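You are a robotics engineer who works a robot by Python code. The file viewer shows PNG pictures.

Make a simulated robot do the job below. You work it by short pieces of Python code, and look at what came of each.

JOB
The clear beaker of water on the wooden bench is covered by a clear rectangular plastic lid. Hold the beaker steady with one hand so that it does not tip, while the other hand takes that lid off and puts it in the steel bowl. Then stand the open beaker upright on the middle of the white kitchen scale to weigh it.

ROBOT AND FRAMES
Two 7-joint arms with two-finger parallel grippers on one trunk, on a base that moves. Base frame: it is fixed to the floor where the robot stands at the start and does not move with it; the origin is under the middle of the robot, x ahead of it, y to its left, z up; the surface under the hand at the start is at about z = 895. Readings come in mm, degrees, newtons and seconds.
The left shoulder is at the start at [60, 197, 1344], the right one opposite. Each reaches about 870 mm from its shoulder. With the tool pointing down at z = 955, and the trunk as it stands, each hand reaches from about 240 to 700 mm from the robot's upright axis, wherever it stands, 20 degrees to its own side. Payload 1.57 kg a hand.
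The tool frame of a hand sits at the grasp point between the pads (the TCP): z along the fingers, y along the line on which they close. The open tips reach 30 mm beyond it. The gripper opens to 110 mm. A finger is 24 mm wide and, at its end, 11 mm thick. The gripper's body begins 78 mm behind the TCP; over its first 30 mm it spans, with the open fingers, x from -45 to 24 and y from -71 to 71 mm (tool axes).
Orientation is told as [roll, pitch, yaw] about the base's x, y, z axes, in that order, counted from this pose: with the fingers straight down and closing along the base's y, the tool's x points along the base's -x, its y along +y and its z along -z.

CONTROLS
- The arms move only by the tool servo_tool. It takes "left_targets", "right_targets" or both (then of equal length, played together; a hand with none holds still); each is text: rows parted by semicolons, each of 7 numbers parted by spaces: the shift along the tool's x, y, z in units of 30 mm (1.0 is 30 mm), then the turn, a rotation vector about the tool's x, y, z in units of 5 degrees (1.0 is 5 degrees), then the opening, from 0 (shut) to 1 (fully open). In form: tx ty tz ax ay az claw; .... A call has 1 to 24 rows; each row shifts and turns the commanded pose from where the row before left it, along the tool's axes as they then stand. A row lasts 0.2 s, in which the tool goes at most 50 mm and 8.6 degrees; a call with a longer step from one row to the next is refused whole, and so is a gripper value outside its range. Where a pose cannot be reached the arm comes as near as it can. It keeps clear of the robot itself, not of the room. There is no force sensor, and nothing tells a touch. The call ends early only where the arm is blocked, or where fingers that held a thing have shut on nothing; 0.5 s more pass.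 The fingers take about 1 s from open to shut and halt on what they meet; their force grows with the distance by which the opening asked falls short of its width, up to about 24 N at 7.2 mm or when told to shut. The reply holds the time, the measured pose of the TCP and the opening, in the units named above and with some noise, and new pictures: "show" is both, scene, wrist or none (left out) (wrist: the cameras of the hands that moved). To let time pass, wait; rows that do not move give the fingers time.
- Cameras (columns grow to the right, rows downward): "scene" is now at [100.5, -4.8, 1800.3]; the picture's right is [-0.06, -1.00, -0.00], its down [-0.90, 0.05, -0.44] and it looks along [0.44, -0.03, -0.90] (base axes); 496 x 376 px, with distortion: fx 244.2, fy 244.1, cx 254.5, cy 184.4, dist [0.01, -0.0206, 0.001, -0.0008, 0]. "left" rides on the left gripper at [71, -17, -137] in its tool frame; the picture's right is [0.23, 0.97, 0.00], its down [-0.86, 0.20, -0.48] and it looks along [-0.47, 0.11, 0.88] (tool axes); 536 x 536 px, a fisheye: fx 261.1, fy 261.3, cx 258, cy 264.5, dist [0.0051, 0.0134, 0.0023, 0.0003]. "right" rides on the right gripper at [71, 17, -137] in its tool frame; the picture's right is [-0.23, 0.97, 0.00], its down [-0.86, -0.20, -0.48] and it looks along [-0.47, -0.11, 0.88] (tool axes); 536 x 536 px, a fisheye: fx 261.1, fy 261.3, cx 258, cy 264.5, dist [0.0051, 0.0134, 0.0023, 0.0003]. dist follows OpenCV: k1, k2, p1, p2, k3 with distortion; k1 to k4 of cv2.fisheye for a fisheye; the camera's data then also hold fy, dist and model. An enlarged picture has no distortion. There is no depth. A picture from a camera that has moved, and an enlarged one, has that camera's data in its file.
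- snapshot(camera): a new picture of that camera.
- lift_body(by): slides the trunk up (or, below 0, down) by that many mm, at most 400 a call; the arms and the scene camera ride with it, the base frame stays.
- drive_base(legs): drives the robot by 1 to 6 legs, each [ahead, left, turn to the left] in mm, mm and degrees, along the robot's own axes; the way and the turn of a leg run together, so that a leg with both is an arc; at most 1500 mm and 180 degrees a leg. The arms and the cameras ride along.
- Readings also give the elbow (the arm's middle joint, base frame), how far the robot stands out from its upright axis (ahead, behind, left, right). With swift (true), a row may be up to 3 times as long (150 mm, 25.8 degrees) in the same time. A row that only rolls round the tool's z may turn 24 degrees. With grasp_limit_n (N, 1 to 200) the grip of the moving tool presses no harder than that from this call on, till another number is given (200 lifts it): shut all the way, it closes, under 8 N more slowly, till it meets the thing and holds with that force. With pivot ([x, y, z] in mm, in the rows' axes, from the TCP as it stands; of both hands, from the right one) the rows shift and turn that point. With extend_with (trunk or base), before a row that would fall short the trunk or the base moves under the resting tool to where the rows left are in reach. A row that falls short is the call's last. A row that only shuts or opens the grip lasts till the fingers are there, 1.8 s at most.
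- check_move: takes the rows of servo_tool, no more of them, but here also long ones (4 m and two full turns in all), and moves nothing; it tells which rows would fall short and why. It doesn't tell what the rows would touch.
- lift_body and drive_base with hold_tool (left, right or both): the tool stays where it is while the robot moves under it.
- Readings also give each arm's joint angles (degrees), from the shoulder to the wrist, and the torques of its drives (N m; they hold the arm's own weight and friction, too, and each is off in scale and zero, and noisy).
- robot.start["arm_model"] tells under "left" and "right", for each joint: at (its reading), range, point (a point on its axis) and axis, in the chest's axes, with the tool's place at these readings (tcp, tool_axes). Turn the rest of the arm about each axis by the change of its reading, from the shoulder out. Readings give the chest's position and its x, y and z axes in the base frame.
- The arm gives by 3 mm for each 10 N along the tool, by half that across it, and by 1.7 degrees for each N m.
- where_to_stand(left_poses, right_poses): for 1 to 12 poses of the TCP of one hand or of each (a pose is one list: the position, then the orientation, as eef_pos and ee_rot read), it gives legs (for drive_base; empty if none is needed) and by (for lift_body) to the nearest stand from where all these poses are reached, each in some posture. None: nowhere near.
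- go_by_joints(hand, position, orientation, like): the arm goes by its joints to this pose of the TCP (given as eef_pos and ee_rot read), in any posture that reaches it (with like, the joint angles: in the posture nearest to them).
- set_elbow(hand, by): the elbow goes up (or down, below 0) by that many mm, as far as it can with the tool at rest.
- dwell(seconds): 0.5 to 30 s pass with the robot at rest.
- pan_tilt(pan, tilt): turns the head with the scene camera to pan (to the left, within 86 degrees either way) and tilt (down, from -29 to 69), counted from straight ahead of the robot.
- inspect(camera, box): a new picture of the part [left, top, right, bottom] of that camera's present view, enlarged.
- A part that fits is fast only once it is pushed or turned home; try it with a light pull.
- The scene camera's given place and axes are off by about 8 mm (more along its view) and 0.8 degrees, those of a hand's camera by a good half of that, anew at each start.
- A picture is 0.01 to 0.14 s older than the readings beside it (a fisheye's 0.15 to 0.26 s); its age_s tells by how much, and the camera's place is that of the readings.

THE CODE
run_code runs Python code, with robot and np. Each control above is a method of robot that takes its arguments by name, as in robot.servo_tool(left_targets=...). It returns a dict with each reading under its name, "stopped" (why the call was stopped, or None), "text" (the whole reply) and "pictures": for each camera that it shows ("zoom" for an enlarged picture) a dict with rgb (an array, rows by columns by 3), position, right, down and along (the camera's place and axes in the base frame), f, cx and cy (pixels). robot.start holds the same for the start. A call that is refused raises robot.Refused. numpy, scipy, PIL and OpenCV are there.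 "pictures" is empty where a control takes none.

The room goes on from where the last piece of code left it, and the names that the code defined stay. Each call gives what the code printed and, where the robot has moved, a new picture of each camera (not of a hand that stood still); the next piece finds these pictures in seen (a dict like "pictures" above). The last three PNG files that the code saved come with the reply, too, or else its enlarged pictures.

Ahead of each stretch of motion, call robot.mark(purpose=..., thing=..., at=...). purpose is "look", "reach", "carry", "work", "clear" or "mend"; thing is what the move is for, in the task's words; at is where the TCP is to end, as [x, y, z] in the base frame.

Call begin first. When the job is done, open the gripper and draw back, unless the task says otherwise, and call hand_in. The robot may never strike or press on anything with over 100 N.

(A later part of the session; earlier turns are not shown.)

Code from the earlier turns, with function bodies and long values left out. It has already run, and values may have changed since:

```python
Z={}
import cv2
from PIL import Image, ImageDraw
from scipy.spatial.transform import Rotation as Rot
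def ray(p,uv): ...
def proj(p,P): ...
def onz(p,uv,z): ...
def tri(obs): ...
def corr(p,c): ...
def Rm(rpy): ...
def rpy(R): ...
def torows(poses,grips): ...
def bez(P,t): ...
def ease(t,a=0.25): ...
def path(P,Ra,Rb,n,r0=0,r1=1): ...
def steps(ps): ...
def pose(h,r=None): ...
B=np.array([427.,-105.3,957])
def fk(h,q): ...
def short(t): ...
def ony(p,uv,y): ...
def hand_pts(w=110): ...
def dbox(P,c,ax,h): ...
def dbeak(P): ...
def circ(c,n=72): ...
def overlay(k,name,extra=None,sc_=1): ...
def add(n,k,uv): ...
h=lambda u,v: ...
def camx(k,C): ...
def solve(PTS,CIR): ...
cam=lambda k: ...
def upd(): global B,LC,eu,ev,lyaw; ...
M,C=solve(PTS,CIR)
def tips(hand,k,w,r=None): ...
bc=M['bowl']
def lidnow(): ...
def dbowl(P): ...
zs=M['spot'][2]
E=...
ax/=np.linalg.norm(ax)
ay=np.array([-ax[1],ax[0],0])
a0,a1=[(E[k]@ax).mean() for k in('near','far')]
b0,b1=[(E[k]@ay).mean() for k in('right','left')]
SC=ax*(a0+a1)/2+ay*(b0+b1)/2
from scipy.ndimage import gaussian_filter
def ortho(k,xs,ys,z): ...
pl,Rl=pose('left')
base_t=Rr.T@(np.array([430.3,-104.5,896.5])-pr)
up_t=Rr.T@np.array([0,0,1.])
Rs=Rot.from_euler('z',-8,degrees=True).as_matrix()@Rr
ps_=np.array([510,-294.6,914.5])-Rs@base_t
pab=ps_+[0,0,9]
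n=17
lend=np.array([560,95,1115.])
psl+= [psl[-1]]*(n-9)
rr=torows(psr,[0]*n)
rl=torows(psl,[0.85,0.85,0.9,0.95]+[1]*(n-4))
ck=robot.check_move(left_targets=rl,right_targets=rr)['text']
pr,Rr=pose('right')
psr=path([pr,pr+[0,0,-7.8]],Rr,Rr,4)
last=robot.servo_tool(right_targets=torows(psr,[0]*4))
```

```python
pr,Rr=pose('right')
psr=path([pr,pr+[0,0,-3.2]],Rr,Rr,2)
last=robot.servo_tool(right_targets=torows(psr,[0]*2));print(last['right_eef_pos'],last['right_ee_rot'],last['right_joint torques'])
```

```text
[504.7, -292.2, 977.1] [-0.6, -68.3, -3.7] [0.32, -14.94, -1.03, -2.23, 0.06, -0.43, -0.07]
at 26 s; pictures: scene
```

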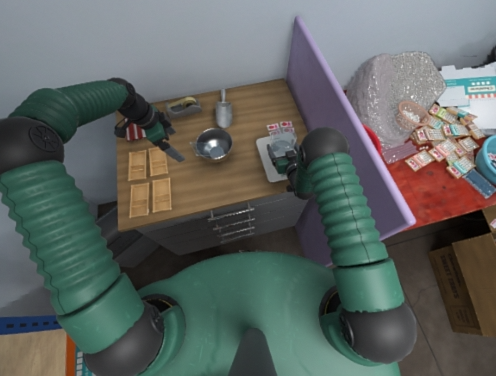

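```python
Image.fromarray(robot.snapshot(camera='right')['pictures']['right']['rgb']).save('a.png')
pr,Rr=pose('right');n=8
end=pr-135*Rr[:,2]+[0,0,5]
psr=[(pr,Rr)]+path([pr,pr-70*Rr[:,2],end],Rr,Rr,n)
rr=torows(psr,[1]*(n+1))
ck=robot.check_move(right_targets=rr)['text'];print(end,ck)
if ck.startswith('every'):
    robot.mark(purpose='clear',thing='open beaker of water',at=[float(v) for v in end])
    last=robot.servo_tool(right_targets=rr);print(last['text'])
```

```text
[ 379.63 -282.7  1032.01] every row is in reach
clock: 29.0
left_eef_pos: [556.5, 94.0, 1113.8]
left_ee_rot: [0.1, -14.6, -85.3]
left_gripper_width: 110.1
left_joint angles: [27.1, 52.9, 25.6, 78.6, -7.4, 49.2, -77.4]
left_joint torques: [0.16, -14.71, 1.99, -7.01, 0.28, -0.14, -0.06]
left_elbow: [287.6, 231.0, 1507.5]
right_eef_pos: [379.8, -284.6, 1029.3]
right_ee_rot: [-0.8, -68.2, -3.5]
right_gripper_width: 110.1
right_joint angles: [-6.9, 69.2, -8.0, 129.9, -8.5, -88.1, 4.7]
right_joint torques: [0.08, -14.18, -1.17, -0.74, 0.22, -1.34, -0.1]
right_elbow: [226.9, -237.8, 1423.4]
right joints allow a turn about the tool's z of: [300.0, -50.0]
trunk travel left (down, up): [-839.0, 151.0]
robot x, y, heading: [-82.1, 10.7, -14.7]
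stands out: [670.0, 332.0, 371.0, 306.0]
chest position: [-80.6, 8.7, 1344.4]
chest axes: [[0.9679, -0.2513, -0.0028], [0.2513, 0.9679, -0.0007], [0.0028, 0.0, 1.0]]
head pan, tilt: [-3.4, 64.0]
at 29 s; pictures: scene, right, a.png
```

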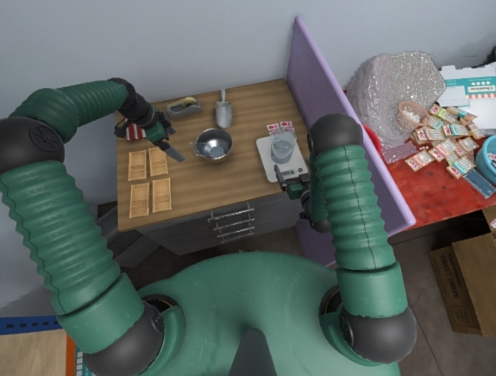

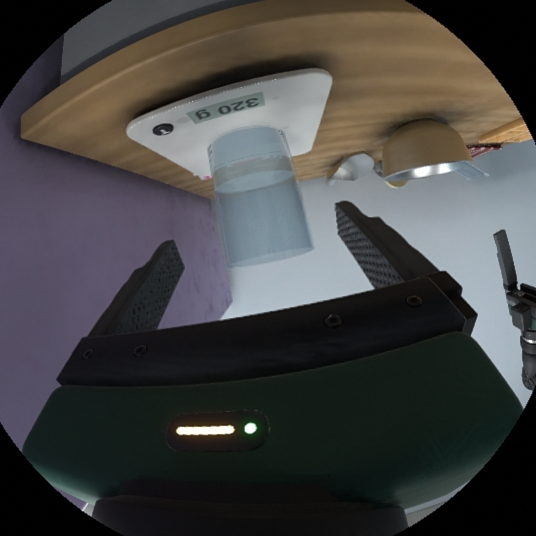

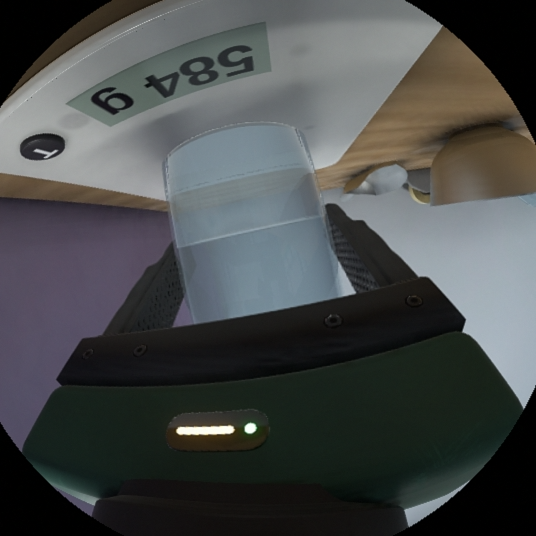

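```python
Z['s6']=robot.inspect(camera='scene',box=[182,105,312,203])['pictures']['zoom']
Z['r13']=robot.inspect(camera='right',box=[115,55,345,285])['pictures']['zoom']
Z['s7']=robot.inspect(camera='scene',box=[180,118,250,170])['pictures']['zoom']
Mk=M;M={'bowl':Mk['bowl']}
ex=np.r_[circ([*SC[:2],915,41.8],25),circ([*SC[:2],1043,47.5],25)]
overlay('s6','a.png',ex,sc_=2);overlay('r13','b.png',ex,sc_=2);overlay('s7','c.png',sc_=2);M=Mk
```

```text
at 29 s; pictures: a.png, b.png, c.png
```

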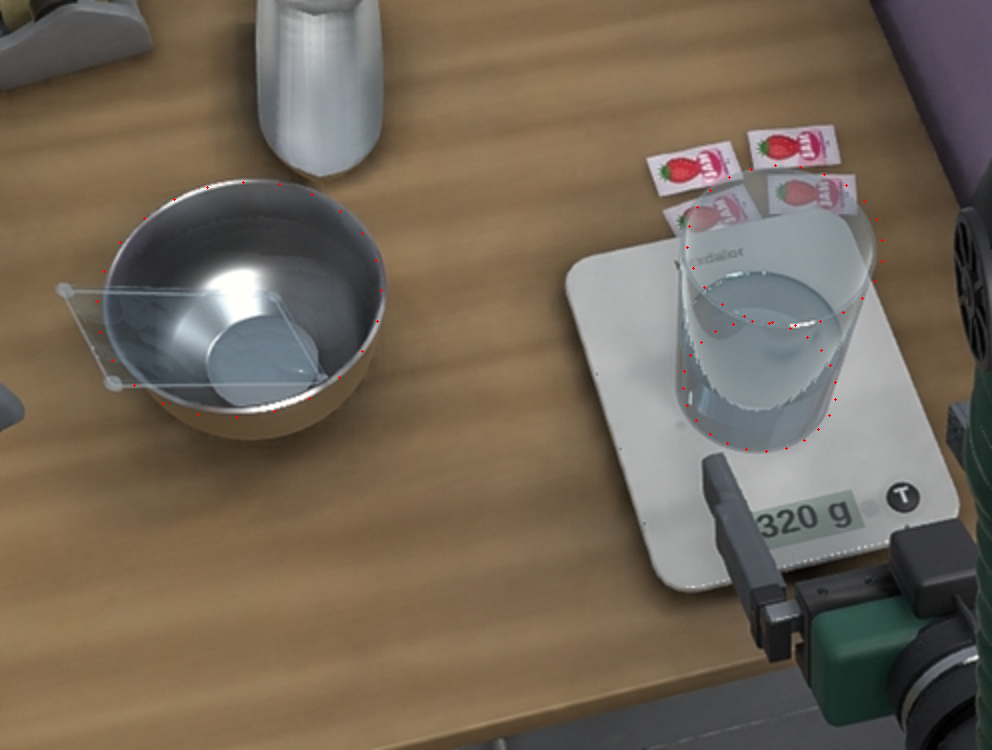

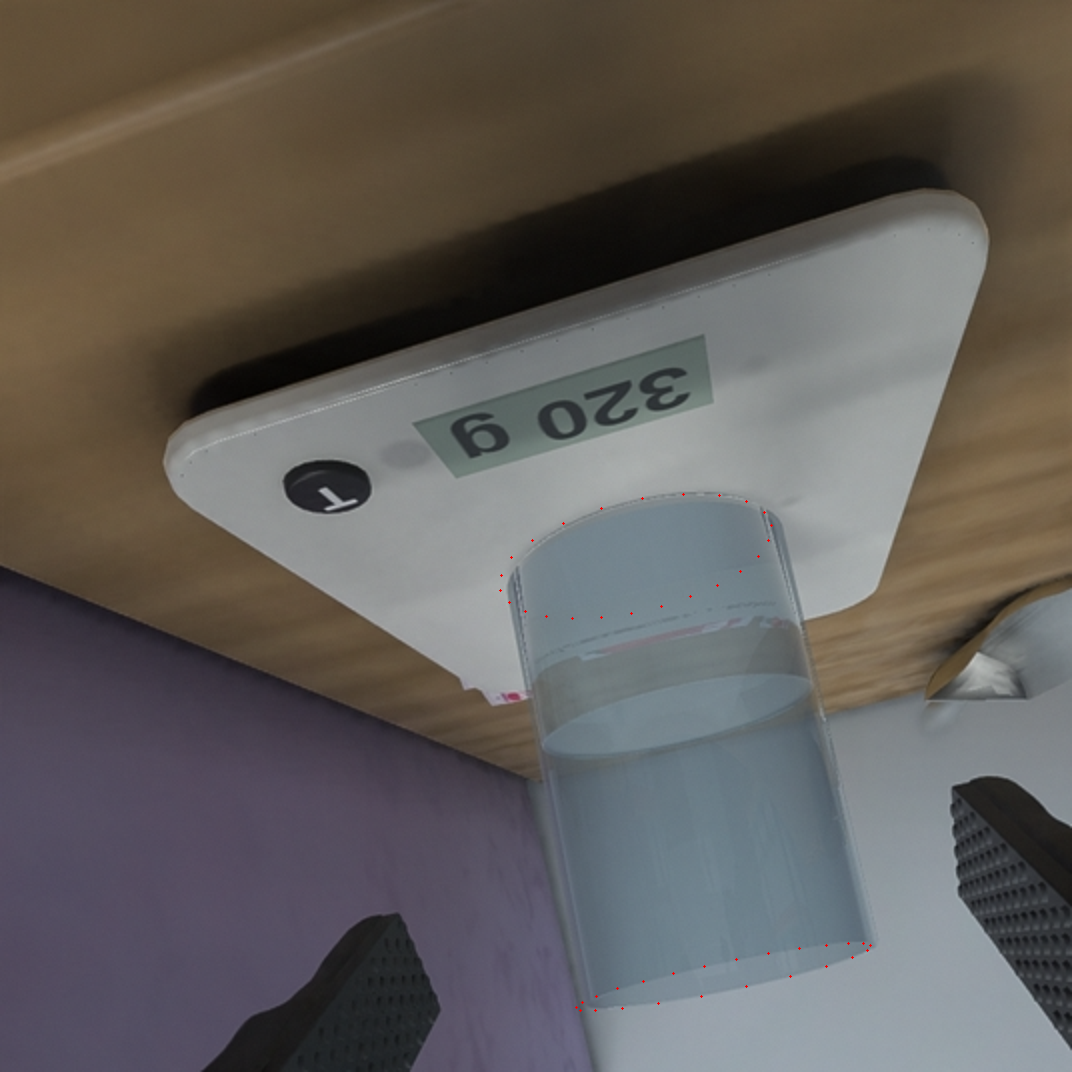

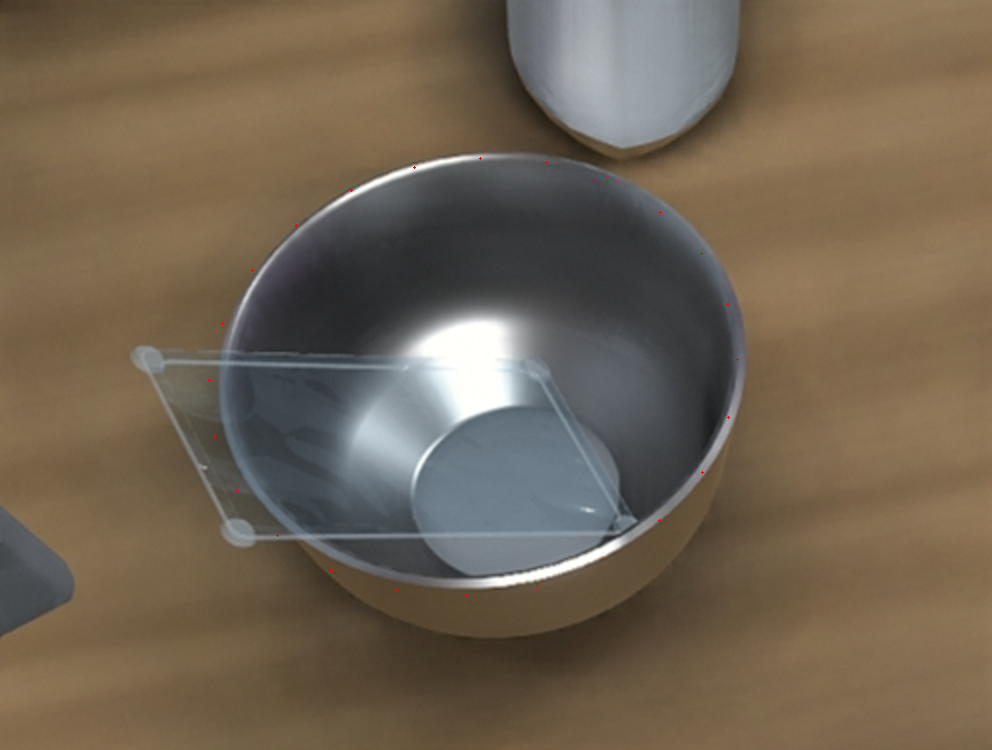

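Request:
hand_in()

```text
Handed in.
```

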